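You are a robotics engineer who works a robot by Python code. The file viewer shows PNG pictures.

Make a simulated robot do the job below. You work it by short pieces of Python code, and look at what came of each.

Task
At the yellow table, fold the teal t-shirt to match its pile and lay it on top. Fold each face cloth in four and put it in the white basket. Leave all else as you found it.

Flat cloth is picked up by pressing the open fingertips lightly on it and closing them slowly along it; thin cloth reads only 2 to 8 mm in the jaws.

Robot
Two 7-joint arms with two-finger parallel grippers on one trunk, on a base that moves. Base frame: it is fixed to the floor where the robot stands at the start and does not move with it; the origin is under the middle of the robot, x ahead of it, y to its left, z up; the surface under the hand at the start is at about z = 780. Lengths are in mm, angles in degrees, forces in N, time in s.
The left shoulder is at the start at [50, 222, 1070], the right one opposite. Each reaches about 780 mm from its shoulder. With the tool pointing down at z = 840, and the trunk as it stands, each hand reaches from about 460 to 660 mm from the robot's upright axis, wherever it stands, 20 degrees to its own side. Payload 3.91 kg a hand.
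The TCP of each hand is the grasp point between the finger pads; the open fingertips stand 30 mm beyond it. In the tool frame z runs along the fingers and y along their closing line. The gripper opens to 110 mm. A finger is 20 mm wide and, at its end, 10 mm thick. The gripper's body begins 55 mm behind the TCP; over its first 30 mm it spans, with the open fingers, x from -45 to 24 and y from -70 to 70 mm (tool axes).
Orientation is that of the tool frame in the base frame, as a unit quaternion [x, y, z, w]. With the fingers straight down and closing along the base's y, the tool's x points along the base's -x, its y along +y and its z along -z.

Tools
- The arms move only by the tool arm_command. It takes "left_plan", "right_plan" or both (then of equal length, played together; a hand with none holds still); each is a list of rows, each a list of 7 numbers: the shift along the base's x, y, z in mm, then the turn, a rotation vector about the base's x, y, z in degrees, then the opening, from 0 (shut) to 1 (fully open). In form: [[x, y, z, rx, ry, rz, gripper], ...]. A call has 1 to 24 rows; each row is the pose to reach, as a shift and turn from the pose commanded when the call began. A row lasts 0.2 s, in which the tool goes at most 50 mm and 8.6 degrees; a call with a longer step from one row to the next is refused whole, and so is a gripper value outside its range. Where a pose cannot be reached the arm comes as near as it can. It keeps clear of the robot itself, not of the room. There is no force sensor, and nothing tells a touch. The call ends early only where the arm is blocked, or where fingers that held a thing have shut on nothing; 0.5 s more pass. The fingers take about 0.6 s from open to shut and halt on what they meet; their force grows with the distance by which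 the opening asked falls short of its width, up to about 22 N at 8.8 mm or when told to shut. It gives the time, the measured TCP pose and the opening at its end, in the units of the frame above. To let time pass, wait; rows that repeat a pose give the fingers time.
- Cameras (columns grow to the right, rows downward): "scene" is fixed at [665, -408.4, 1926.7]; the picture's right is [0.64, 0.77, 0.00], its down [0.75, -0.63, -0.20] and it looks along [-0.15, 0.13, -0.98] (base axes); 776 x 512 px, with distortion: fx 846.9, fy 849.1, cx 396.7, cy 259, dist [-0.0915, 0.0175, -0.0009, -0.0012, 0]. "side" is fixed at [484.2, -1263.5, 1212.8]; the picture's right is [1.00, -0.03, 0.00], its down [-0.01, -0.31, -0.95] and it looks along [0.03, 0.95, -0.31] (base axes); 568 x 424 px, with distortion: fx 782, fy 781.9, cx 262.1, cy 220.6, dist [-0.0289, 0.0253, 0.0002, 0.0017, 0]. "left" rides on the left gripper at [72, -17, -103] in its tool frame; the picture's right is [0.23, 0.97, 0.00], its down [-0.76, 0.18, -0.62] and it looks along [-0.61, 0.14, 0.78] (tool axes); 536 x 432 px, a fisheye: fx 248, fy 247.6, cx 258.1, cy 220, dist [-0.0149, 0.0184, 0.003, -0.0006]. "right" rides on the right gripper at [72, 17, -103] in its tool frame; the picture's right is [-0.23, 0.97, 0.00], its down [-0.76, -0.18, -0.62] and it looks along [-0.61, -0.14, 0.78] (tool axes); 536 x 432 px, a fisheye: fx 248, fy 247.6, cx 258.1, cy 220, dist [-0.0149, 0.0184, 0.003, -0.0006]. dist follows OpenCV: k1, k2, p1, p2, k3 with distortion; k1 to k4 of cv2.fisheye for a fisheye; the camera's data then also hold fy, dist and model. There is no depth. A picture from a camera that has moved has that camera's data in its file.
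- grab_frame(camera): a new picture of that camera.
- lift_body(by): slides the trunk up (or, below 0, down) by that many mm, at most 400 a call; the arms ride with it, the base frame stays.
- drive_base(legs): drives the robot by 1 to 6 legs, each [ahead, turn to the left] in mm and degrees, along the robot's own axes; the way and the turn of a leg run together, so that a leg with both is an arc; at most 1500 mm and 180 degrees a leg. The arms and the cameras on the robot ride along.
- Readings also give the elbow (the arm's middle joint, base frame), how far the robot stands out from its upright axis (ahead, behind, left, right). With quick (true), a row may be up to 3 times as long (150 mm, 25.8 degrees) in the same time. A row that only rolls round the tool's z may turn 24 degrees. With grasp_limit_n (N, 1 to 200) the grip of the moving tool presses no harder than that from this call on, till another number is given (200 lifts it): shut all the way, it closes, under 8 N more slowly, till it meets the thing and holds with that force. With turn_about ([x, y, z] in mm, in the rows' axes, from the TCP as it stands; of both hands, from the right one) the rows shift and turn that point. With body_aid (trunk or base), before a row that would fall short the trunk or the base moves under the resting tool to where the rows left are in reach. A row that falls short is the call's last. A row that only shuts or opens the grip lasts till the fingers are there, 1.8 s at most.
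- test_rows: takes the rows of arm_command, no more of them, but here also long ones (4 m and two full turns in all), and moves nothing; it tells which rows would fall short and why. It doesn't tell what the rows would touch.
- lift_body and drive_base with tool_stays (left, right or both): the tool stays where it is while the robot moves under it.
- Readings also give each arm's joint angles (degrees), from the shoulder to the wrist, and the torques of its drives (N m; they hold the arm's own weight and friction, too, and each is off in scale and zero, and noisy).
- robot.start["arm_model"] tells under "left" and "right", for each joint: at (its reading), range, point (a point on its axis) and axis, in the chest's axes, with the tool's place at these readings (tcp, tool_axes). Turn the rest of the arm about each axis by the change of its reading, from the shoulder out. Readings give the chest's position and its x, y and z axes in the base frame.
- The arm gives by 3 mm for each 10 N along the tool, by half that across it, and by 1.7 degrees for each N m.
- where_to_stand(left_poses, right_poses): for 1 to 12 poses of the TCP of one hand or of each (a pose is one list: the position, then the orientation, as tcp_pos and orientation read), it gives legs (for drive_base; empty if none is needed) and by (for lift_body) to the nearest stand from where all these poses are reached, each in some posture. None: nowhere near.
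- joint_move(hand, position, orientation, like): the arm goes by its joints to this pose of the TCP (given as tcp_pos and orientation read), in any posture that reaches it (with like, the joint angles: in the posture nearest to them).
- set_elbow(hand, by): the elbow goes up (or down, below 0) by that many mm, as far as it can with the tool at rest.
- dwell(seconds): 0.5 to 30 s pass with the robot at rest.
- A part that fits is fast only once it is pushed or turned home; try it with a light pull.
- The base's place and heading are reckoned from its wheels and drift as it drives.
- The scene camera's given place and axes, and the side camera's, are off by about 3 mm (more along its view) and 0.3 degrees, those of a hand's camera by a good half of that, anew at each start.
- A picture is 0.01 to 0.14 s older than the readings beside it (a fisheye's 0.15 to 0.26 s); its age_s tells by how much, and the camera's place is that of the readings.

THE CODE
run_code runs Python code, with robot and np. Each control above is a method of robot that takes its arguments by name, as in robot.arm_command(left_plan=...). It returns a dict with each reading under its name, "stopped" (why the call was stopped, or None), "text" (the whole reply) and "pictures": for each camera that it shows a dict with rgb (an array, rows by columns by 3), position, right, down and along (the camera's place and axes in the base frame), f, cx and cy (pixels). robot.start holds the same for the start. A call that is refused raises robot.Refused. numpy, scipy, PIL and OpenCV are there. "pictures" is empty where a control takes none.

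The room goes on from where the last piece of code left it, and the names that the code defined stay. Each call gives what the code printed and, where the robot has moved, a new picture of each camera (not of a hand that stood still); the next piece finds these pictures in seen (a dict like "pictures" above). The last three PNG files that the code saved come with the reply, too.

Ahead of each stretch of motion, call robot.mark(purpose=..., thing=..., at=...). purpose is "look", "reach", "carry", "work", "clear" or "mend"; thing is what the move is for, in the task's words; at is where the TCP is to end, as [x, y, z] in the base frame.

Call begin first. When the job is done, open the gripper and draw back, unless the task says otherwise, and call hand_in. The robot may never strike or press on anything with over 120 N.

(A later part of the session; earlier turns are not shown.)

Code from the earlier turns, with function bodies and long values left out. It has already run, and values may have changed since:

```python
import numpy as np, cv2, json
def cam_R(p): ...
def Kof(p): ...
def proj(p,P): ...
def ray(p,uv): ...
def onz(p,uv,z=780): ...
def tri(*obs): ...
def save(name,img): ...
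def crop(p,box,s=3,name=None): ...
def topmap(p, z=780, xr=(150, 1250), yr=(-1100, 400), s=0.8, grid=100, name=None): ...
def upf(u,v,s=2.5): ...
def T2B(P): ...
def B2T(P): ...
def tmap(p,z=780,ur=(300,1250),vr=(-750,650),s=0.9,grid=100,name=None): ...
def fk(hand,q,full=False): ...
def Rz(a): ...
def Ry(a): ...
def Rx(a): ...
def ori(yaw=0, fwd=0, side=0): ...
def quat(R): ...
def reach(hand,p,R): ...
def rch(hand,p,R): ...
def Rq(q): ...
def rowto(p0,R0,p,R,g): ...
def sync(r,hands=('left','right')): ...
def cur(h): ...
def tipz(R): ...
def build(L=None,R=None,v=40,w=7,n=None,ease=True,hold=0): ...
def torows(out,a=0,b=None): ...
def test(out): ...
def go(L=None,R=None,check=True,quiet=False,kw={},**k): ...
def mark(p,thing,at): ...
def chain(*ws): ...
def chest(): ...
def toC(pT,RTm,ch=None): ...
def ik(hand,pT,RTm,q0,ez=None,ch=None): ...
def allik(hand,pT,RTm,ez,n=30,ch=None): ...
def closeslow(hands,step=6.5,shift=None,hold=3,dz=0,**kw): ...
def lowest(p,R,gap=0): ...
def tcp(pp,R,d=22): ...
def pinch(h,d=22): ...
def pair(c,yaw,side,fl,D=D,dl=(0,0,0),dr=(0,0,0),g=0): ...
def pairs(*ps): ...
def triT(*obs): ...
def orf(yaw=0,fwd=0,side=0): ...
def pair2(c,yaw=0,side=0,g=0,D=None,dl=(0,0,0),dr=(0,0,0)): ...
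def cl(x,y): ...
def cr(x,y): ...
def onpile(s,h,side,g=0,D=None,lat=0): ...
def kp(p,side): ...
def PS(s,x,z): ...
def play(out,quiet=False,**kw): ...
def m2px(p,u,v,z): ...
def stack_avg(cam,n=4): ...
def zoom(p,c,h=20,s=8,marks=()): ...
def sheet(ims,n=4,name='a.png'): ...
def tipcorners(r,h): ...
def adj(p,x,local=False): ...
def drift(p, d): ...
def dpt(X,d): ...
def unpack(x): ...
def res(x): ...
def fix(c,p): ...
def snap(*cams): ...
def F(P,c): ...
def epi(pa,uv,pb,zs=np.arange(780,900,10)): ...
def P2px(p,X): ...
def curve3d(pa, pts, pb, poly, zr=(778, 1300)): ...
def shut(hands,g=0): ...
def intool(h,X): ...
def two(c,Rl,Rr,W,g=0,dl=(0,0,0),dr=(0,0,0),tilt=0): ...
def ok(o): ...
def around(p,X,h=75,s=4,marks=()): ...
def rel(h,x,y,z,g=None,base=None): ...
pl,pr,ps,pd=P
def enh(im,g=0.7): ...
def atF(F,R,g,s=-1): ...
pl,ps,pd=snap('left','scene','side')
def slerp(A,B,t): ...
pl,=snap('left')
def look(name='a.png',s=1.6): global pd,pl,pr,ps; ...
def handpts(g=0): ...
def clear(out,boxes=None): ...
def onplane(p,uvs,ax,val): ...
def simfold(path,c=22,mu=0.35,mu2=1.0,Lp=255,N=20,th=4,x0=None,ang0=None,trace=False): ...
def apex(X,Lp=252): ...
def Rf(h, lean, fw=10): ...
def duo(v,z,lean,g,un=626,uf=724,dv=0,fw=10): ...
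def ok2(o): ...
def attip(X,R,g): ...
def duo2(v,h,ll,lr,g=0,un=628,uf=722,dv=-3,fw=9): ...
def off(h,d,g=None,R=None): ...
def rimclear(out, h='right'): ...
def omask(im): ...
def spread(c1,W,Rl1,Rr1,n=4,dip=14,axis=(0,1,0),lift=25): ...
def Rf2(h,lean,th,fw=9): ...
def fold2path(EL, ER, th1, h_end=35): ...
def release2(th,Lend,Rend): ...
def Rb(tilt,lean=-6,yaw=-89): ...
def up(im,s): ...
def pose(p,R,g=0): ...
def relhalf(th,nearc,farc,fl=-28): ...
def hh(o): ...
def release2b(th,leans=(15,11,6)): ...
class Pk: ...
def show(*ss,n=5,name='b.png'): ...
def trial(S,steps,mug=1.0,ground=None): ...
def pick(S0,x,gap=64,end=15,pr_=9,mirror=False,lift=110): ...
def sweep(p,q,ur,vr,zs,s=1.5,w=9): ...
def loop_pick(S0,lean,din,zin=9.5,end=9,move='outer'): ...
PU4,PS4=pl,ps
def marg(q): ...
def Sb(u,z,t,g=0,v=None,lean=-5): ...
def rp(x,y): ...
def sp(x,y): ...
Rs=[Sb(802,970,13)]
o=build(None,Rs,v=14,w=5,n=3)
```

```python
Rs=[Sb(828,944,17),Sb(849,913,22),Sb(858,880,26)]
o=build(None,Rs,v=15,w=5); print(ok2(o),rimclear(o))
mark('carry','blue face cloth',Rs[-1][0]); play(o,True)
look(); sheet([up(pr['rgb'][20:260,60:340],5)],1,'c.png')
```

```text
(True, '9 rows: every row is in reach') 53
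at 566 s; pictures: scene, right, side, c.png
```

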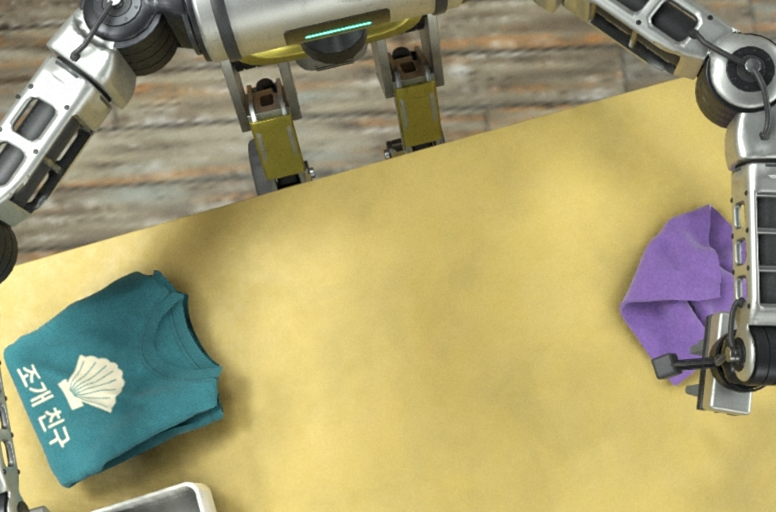

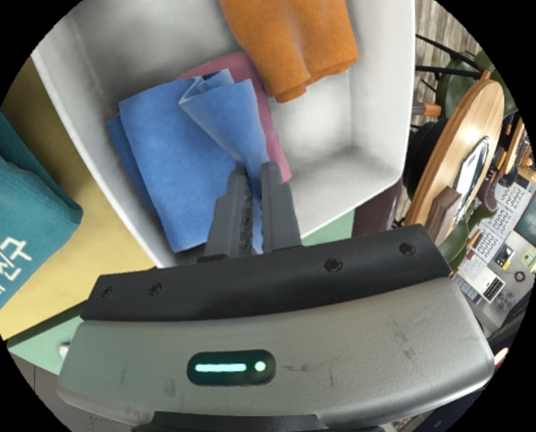

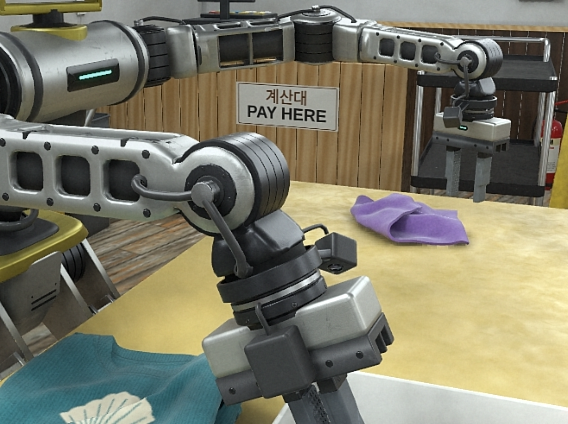

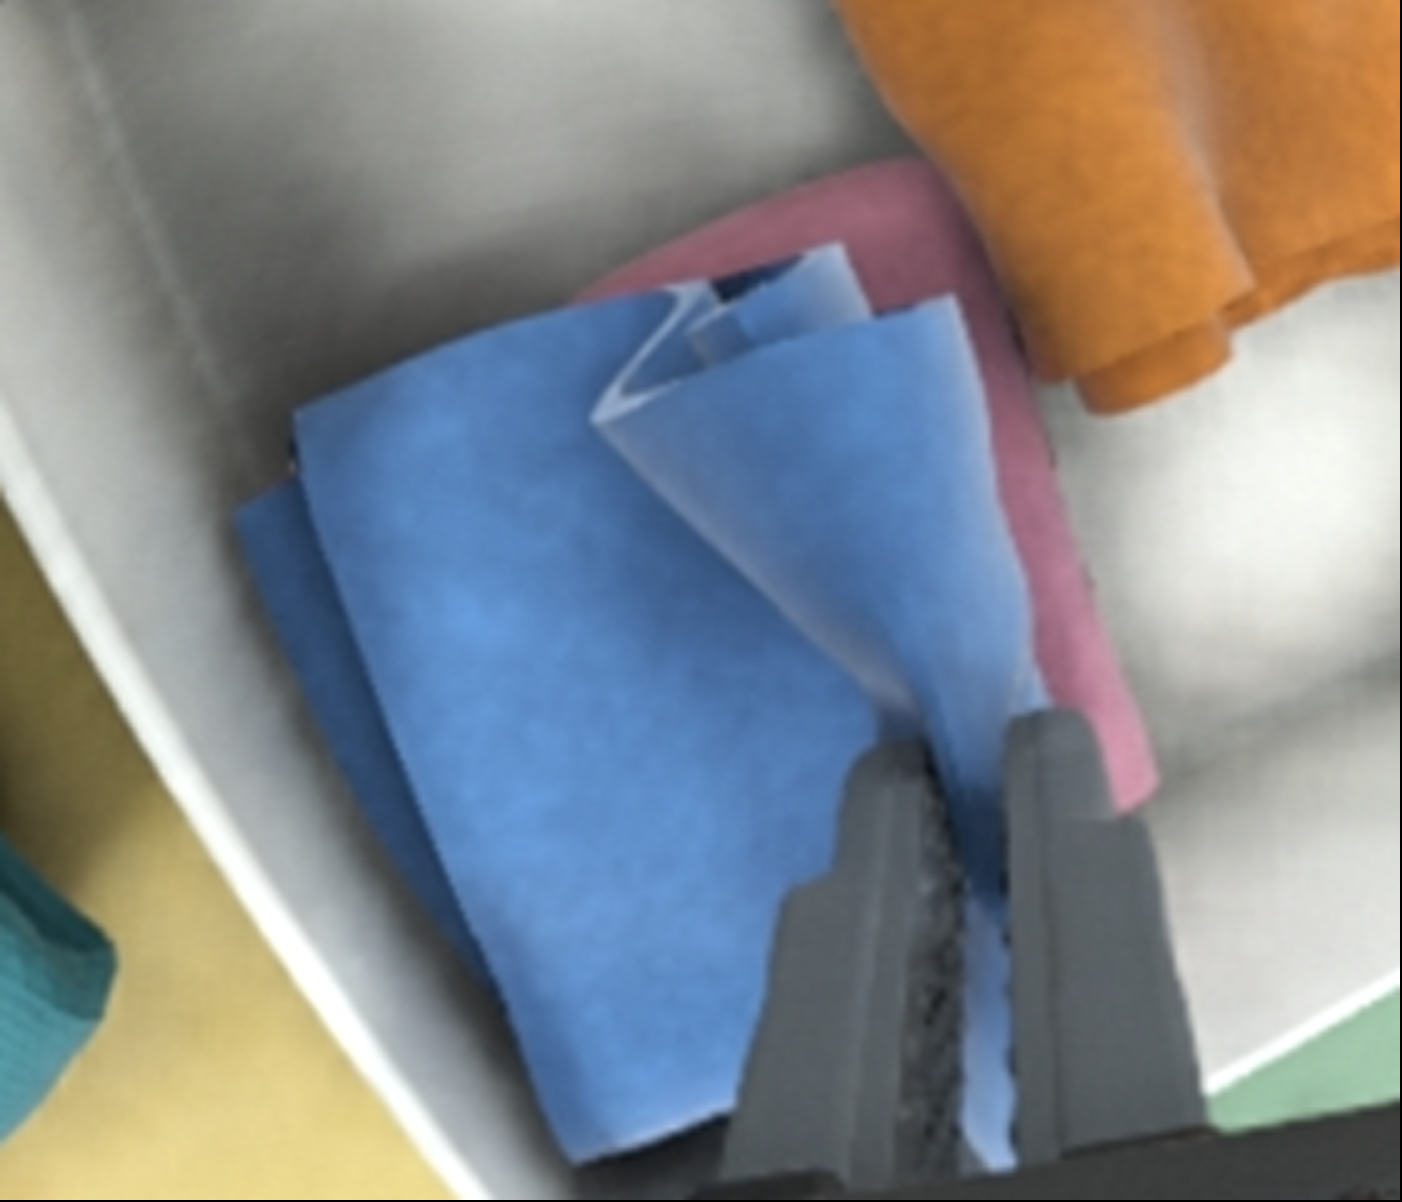

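```python
def rp(x,y): return (60+(x+.5)/5-.5,20+(y+.5)/5-.5)
for n,a in [('top corner',(295,412)),('bottom corner',(235,515)),('top fold corner',(572,1163)),('dart',(592,420)),('dart base',(705,283)),('ridge end outer',(952,297)),('ridge end inner',(840,245))]:
    print(n,[onplane(pr,[rp(*a)],2,z)[0].round().tolist() for z in (810,825,845,865,885)])
print(B2T(pr['position']))
for t in (30,33,36,40):
  for u,z in ((895,845),(900,840),(905,840),(910,845)):
    o=build(None,[Sb(u,z,t)],v=12); print(t,u,z,ok2(o)[0],rimclear(o),end=' | ')
  print()
```

```text
top corner [[793.0, -464.0, 810.0], [795.0, -462.0, 825.0], [797.0, -460.0, 845.0], [799.0, -458.0, 865.0], [801.0, -456.0, 885.0]]
bottom corner [[779.0, -474.0, 810.0], [782.0, -472.0, 825.0], [785.0, -469.0, 845.0], [789.0, -466.0, 865.0], [792.0, -462.0, 885.0]]
top fold corner [[779.0, -619.0, 810.0], [781.0, -605.0, 825.0], [785.0, -587.0, 845.0], [788.0, -568.0, 865.0], [792.0, -550.0, 885.0]]
dart [[834.0, -483.0, 810.0], [832.0, -480.0, 825.0], [830.0, -476.0, 845.0], [828.0, -472.0, 865.0], [825.0, -468.0, 885.0]]
dart base [[856.0, -468.0, 810.0], [853.0, -466.0, 825.0], [848.0, -463.0, 845.0], [844.0, -461.0, 865.0], [839.0, -458.0, 885.0]]
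ridge end outer [[895.0, -481.0, 810.0], [889.0, -478.0, 825.0], [880.0, -474.0, 845.0], [871.0, -470.0, 865.0], [863.0, -466.0, 885.0]]
ridge end inner [[878.0, -468.0, 810.0], [873.0, -466.0, 825.0], [866.0, -463.0, 845.0], [859.0, -461.0, 865.0], [852.0, -458.0, 885.0]]
[ 811.97019139 -443.90405487 1000.75831845]
30 895 845 True 16 | 30 900 840 True 17 | 30 905 840 True 20 | 30 910 845 True 26 | 
33 895 845 True 12 | 33 900 840 True 13 | 33 905 840 True 16 | 33 910 845 True 21 | 
36 895 845 True 7 | 36 900 840 True 8 | 36 905 840 True 12 | 36 910 845 True 18 | 
40 895 845 True 0 | 40 900 840 True 1 | 40 905 840 True 5 | 40 910 845 True 12 |
at 566 s; pictures: scene, side
```

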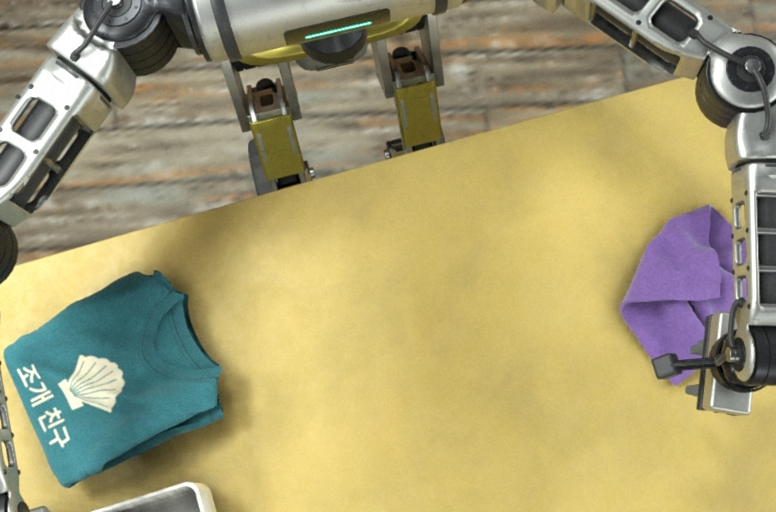

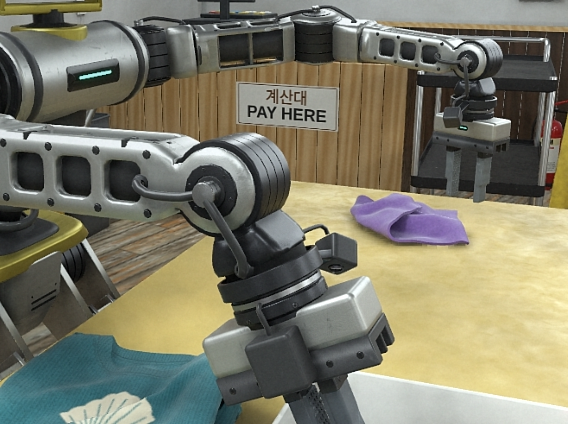

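```python
Rs=[Sb(880,868,27),Sb(900,852,29)]
o=build(None,Rs,v=12,w=5); print(ok2(o),rimclear(o))
mark('carry','blue face cloth',Rs[-1][0]); play(o,True)
look(); sheet([up(pr['rgb'][20:280,50:330],5)],1,'c.png')
```

```text
(True, '6 rows: every row is in reach') 26
at 567 s; pictures: scene, right, side, c.png
```

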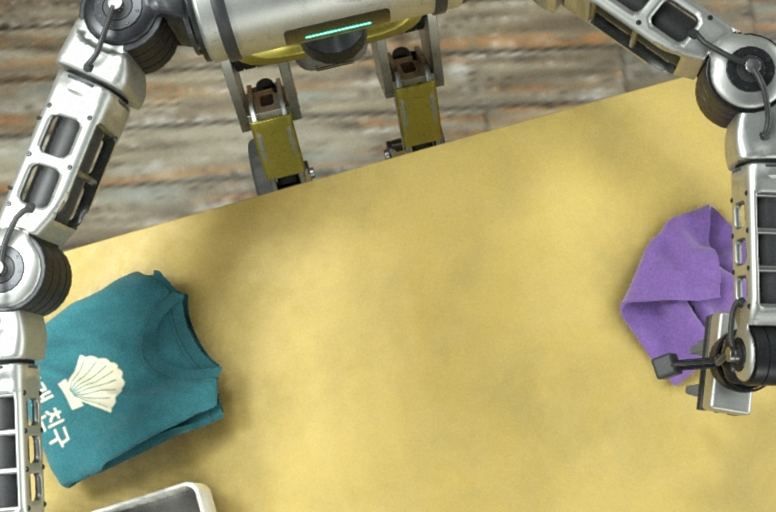

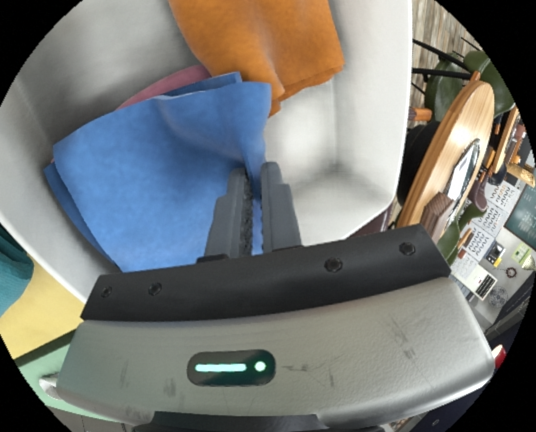

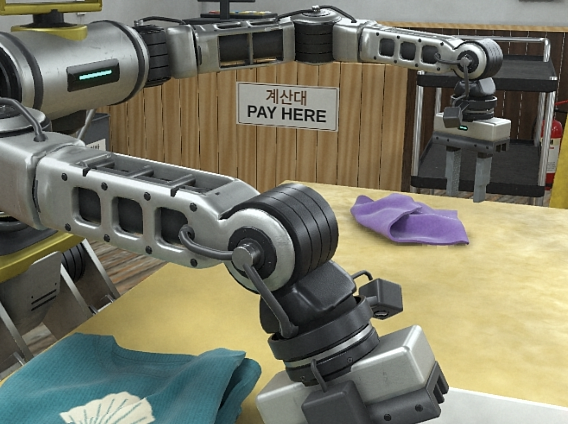

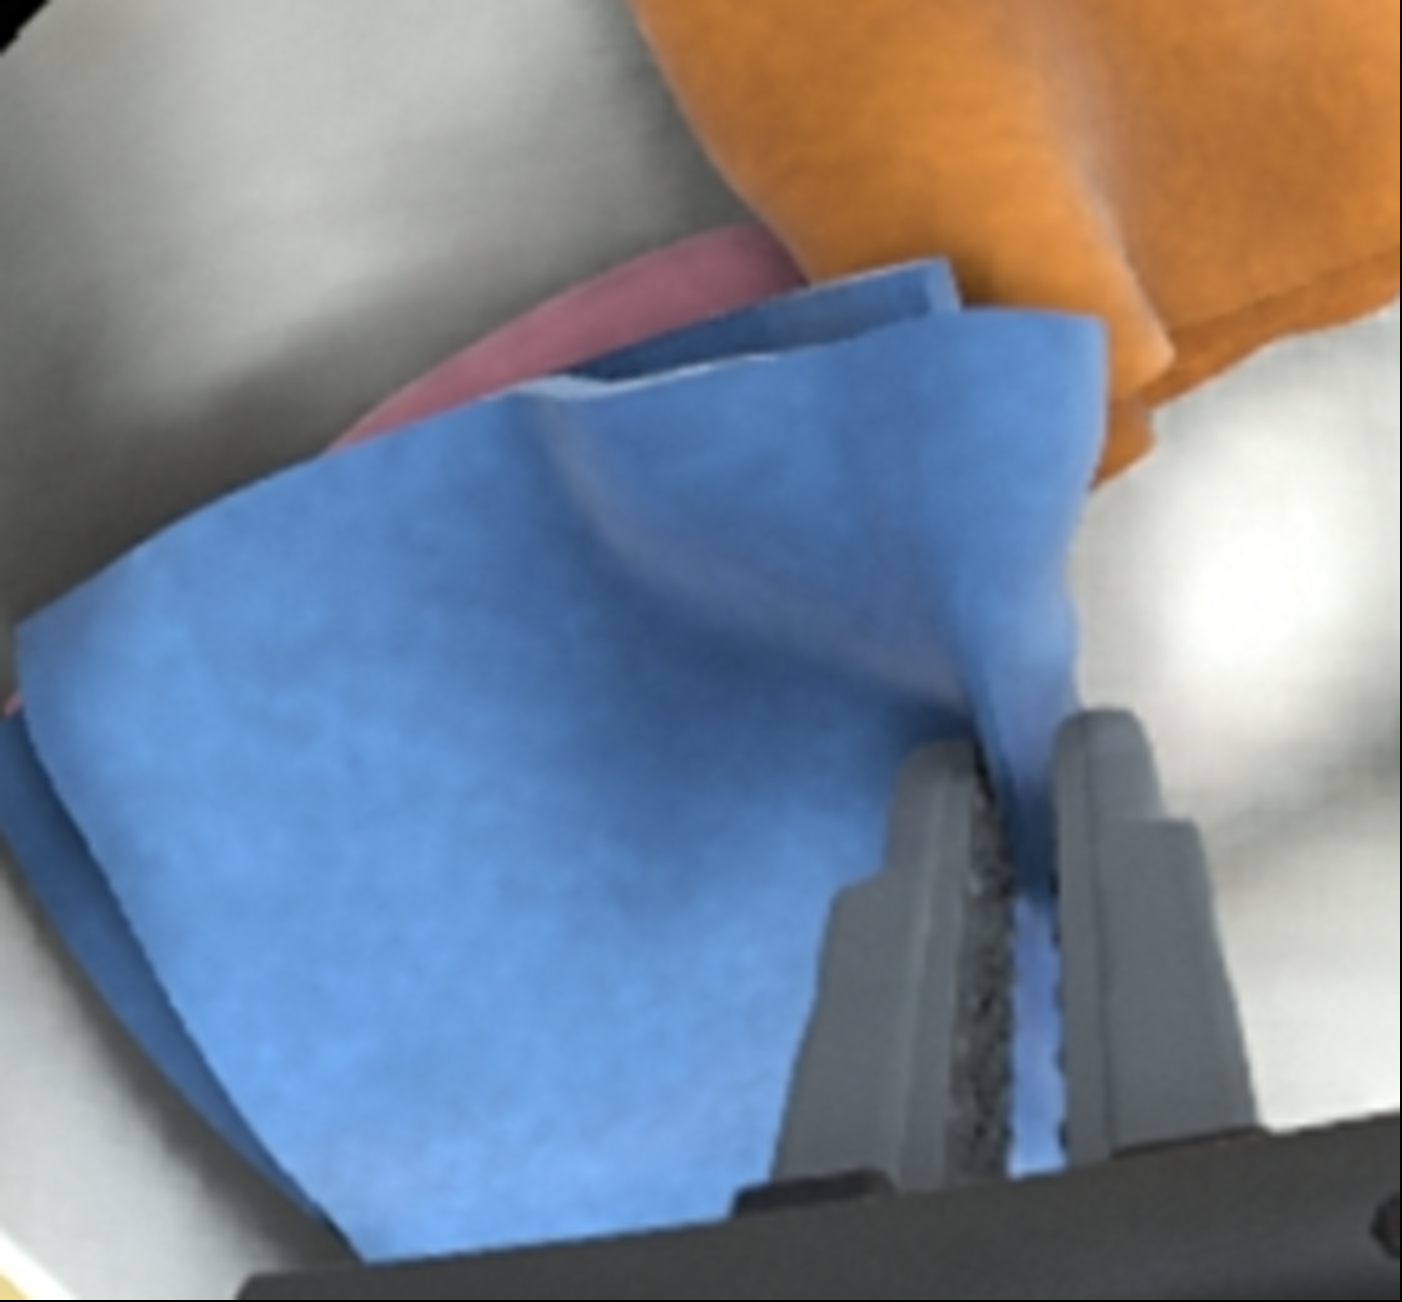

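```python
print(onplane(pr,[(53.6,146)],2,825).round(), onplane(pr,[(45,168)],2,812).round())
Rs=[Sb(906,841,31),Sb(911,842,33,20),Sb(917,848,35,38),Sb(921,862,36,52),Sb(905,905,32,56)]
o=build(None,Rs,v=9,w=3); print(ok2(o),rimclear(o))
for b in o['right']: print((b[0]+30*b[1][:,2]).round(),round(b[2]*110),rimclear({'right':[b]}))
```

```text
[[ 796. -465.  825.]] [[ 779. -476.  812.]]
(True, '12 rows: every row is in reach') 22
[ 901. -526.  846.] 0 23
[ 906. -526.  841.] 0 22
[ 912. -526.  843.] 24 24
[ 918. -526.  850.] 40 30
[ 921. -526.  858.] 48 36
[ 921. -526.  866.] 52 40
[ 920. -526.  874.] 53 45
[ 919. -526.  881.] 54 49
[ 916. -526.  889.] 54 54
[ 912. -526.  896.] 55 60
[ 908. -526.  902.] 56 66
[ 905. -526.  905.] 56 69
at 567 s; pictures: scene, side
```

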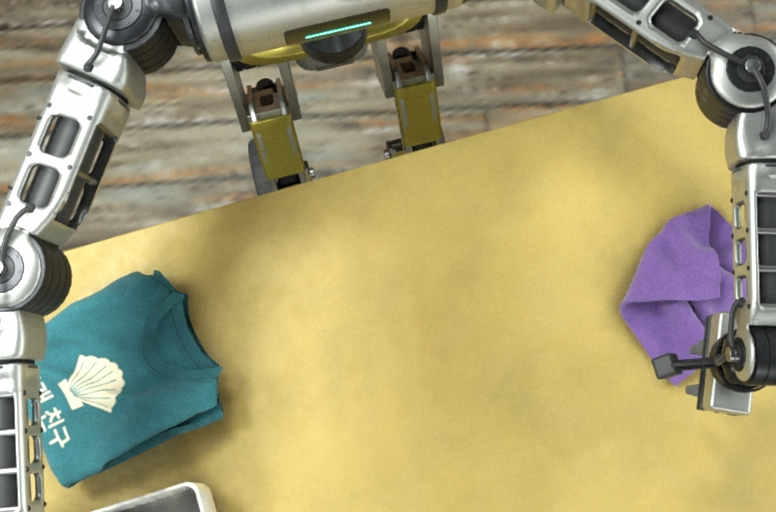

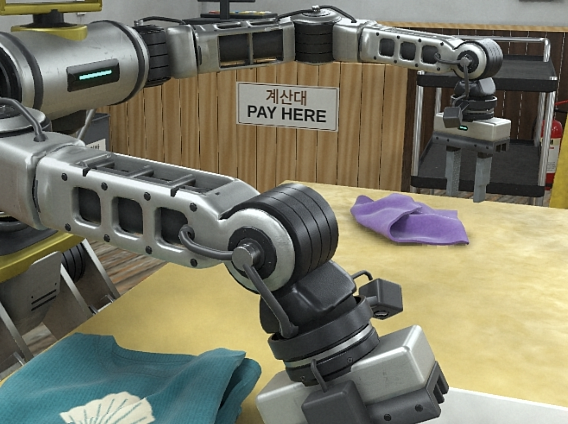

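```python
seq=[Sb(903,846,30),Sb(906,842,31),Sb(908,843,32,16),Sb(911,846,33,28),Sb(916,852,34,40),Sb(920,862,35,50),Sb(920,876,35,54),Sb(914,895,34,56),Sb(905,912,32,56),Sb(902,918,31,56)]
o={'right':[(a[0],a[1],a[2]/110) for a in seq]}; print(ok2(o),rimclear(o))
mark('clear','blue face cloth',seq[-1][0]); play(o,True)
look(); sheet([up(pr['rgb'][20:280,50:400],4.5)],1,'c.png')
```

```text
(True, '10 rows: every row is in reach') 23
at 570 s; pictures: scene, right, side, c.png
```

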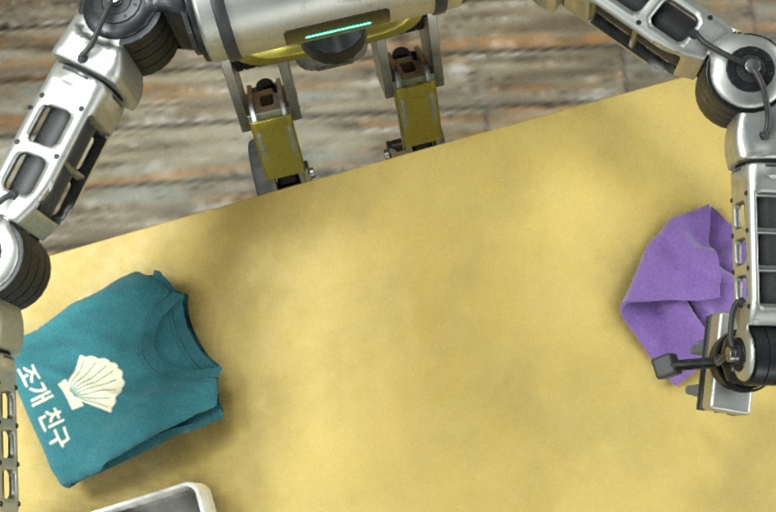

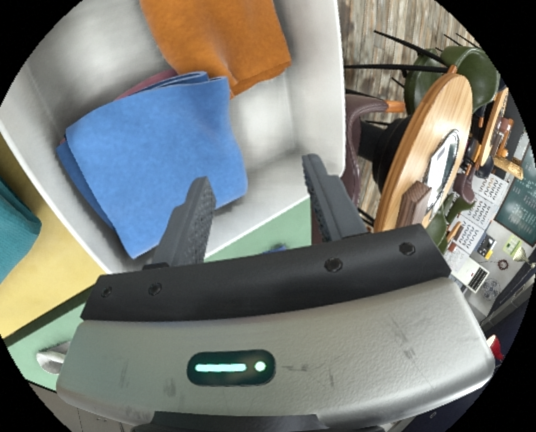

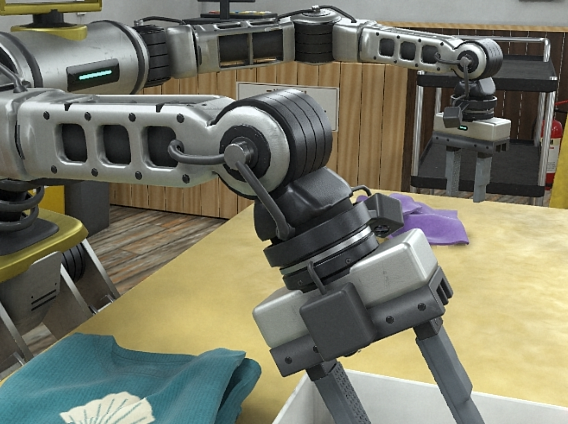

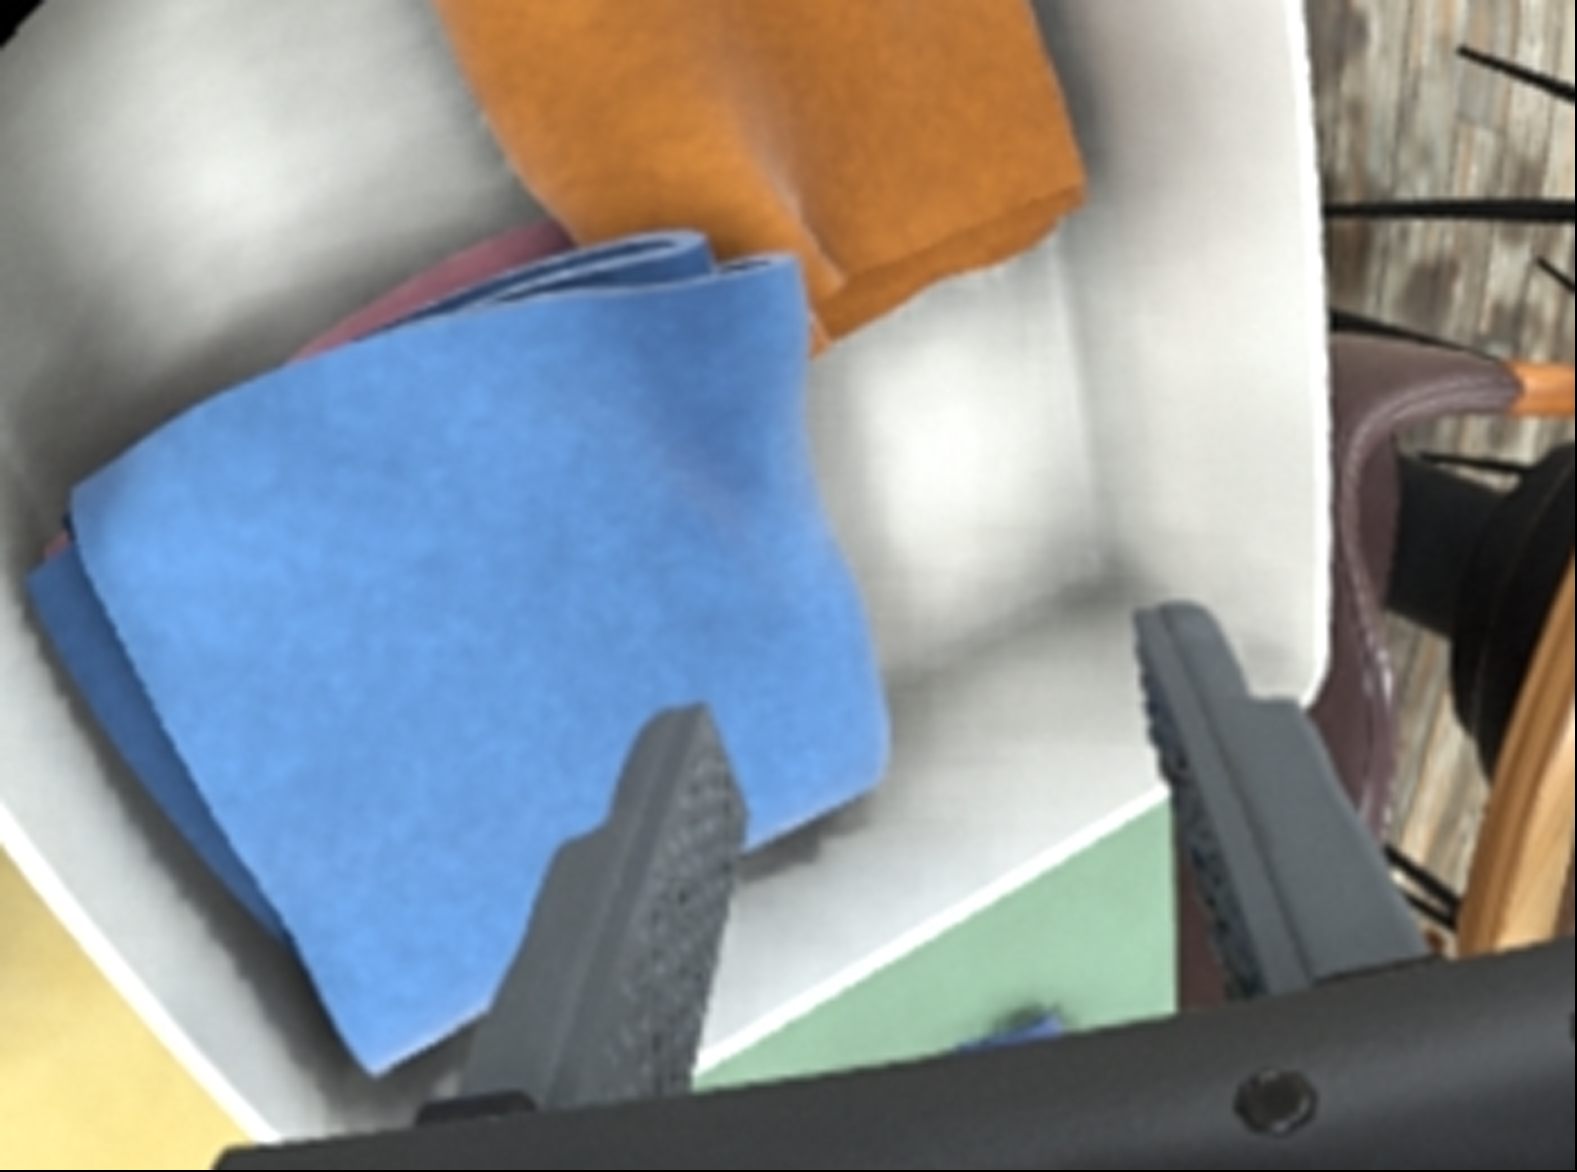

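```python
BL1=pr; PU5=pl
sheet([zoom(pl,(262,140),40,10),zoom(ps,(680,372),40,10),zoom(pd,(450,232),40,10),zoom(PU4,(325,30),40,10)],2,'a.png')
tmap(pl,786,(640,880),(200,440),s=4,grid=20,name='b.png');
```

```text
at 570 s; pictures: a.png, b.png
```

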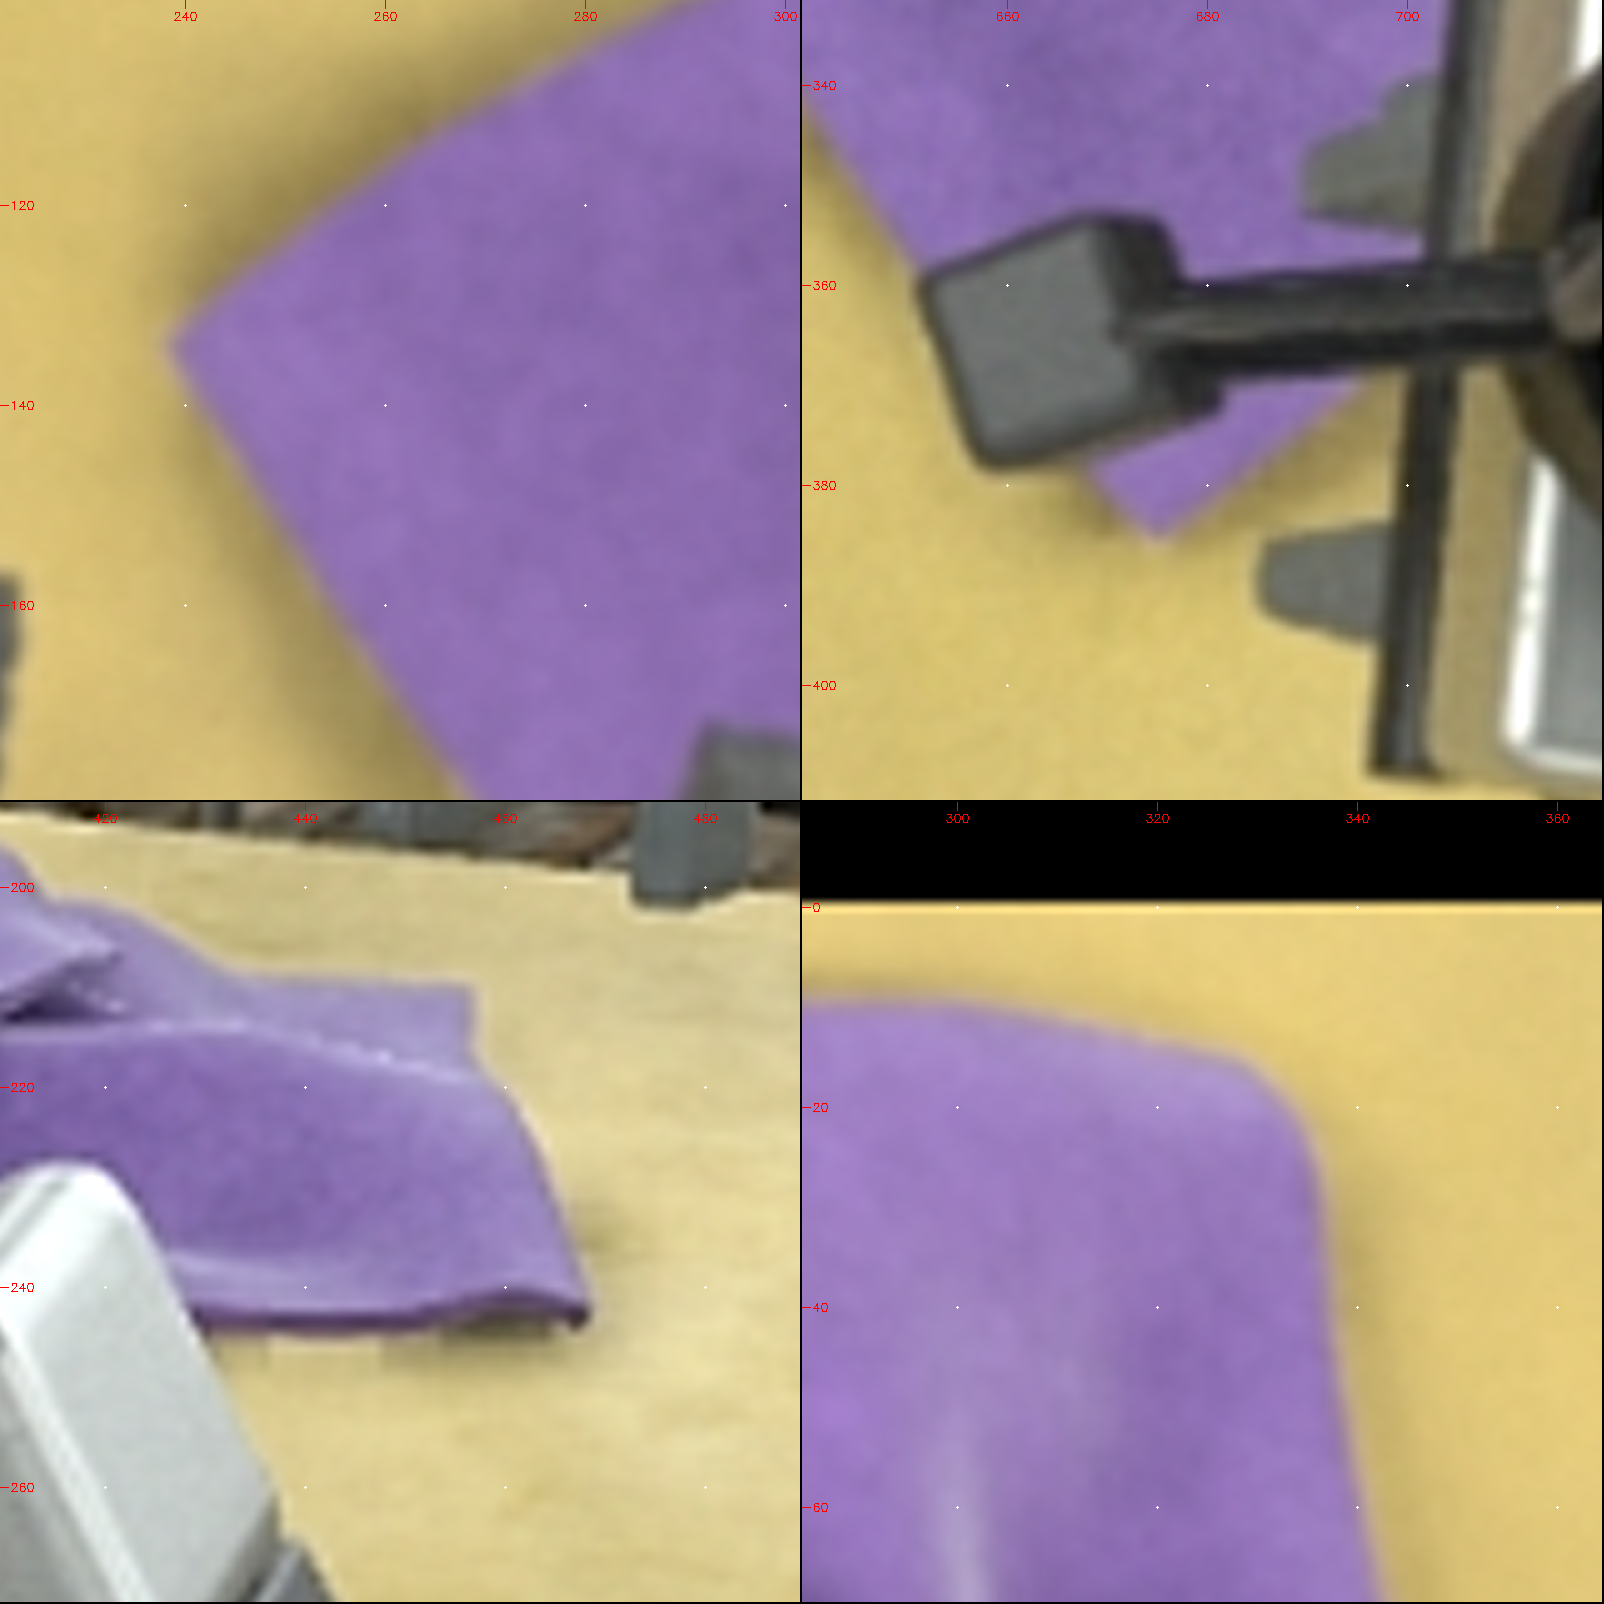

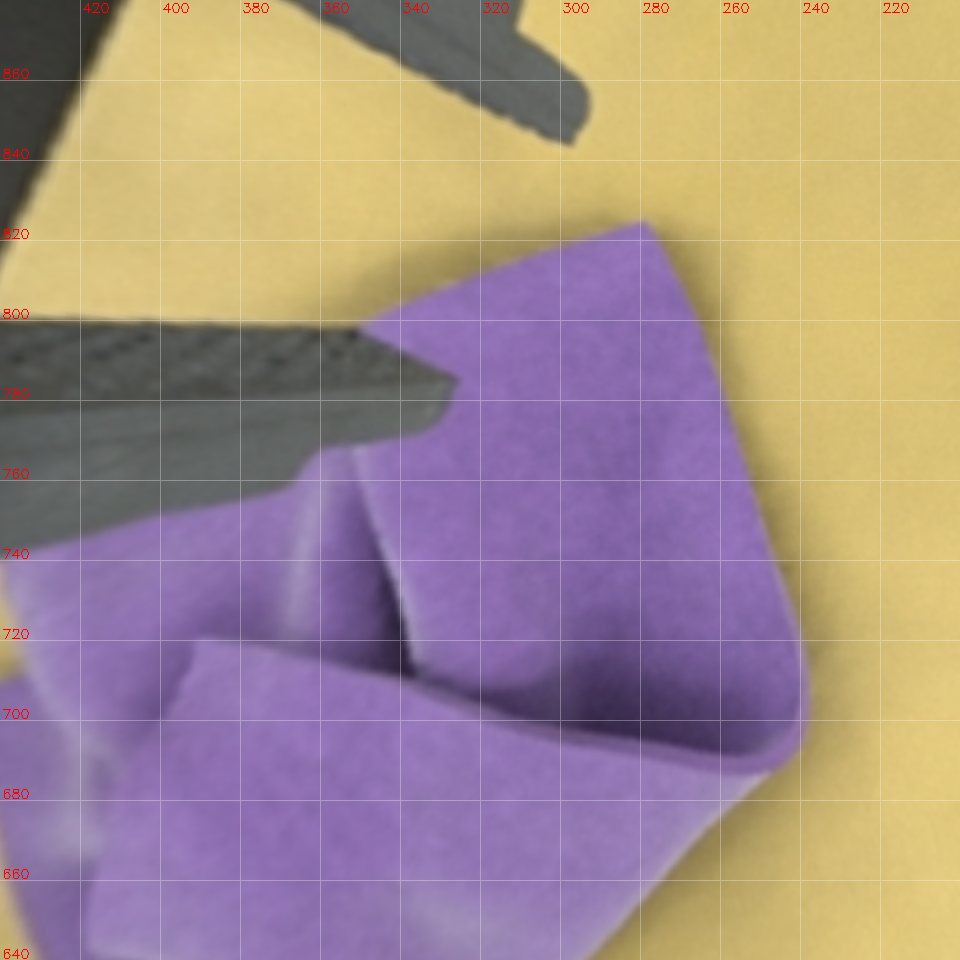

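```python
D,e=triT((pl,(238,134)),(ps,(675,385.5)),(pd,(469,242.5))); print(D,e)
dg=np.array([-0.91,0.414,0]); HL=ori(65.6,0,0); c=np.array([D[0],D[1],781.])+dg*15
Ls=[attip(c+[0,0,22],HL,36),attip(c,HL,36)]
o=build(Ls,None,v=20); print(ok2(o),clear(o),len(o['left']))
Rw=ori(35,60,0); Rr=cur('right')[1]
Rs=[attip((860,-480,965),slerp(Rr,Rw,.15),50),attip((720,-330,985),slerp(Rr,Rw,.6),45),(np.array([600,-190,965.]),Rw,40)]
o2=build(None,Rs,v=40,w=8); print(ok2(o2),clear(o2),len(o2['right']))
```

```text
[825.6 279.2 784.3] [[-0.3, 0.1], [0.1, 0.3], [-0.3, -0.0]]
(True, '6 rows: every row is in reach') {'left': {'tipz': 781, 'bodyz': 866, 'pile': 479, 'basket': 533}} 6
(False, '16 rows: right hand would fall short: row 14, 15, 16 (row 14: joint 4 at its end (1 is at the shoulder); short by 27.0 mm and 7.0 degrees; the last pose is in reach with ') {'right': {'tipz': 910, 'bodyz': 929, 'pile': 73, 'basket': 38}} 16
at 570 s; pictures: scene, side
```

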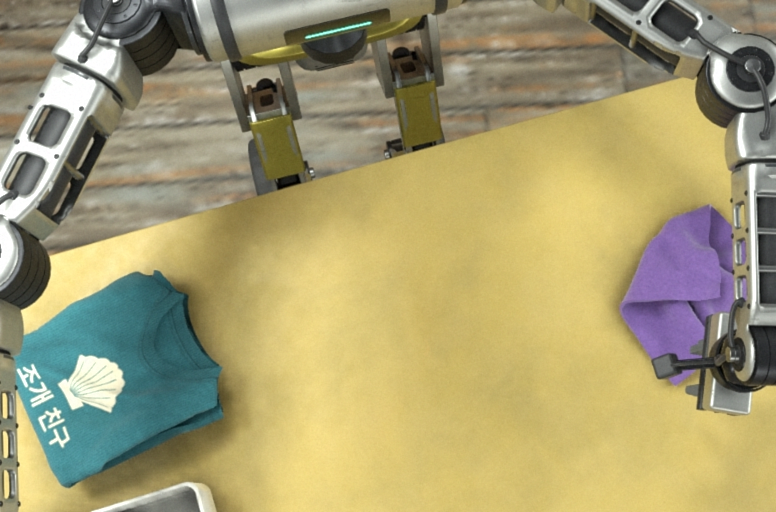

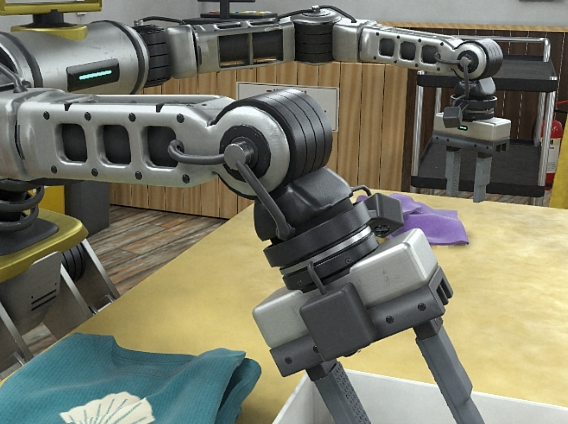

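```python
mark('reach','purple face cloth',Ls[-1][0]); play(o,True)
look(); a=zoom(pl,(255,165),60,7)
closeslow(['left'],hold=0)
look(); sheet([a,zoom(pl,(255,165),60,7),zoom(pd,(450,225),40,10)],2,'a.png')
```

```text
t=574.5 stopped=None
left: T[811.6 286.2 815.2] err[-0.3  0.7  4.2] z[ 0.    0.01 -1.  ] y[-0.91  0.41  0.  ] gap 4.1 q[89.3, 39.6, -104.0, 55.4, -82.3, 77.9, -97.3] elb[ 536.  349. 1063.] tq[12.16, -1.35, 3.83, -0.26, 0.1, -0.11, -0.15]
right: T[ 886.2 -524.3  944.3] err[-0.4 -0.5  0.7] z[ 0.52 -0.07 -0.85] y[0.86 0.07 0.51] gap 56.8 q[93.2, 40.2, -87.8, 33.7, 88.0, -62.9, 78.4] elb[ 507. -447. 1085.] tq[15.61, -0.42, 3.43, 0.18, 0.05, 0.58, -0.07]
base T[234.7 -39.9] hd -2.2 chest z 1070.3
at 575 s; pictures: scene, left, side, a.png
```

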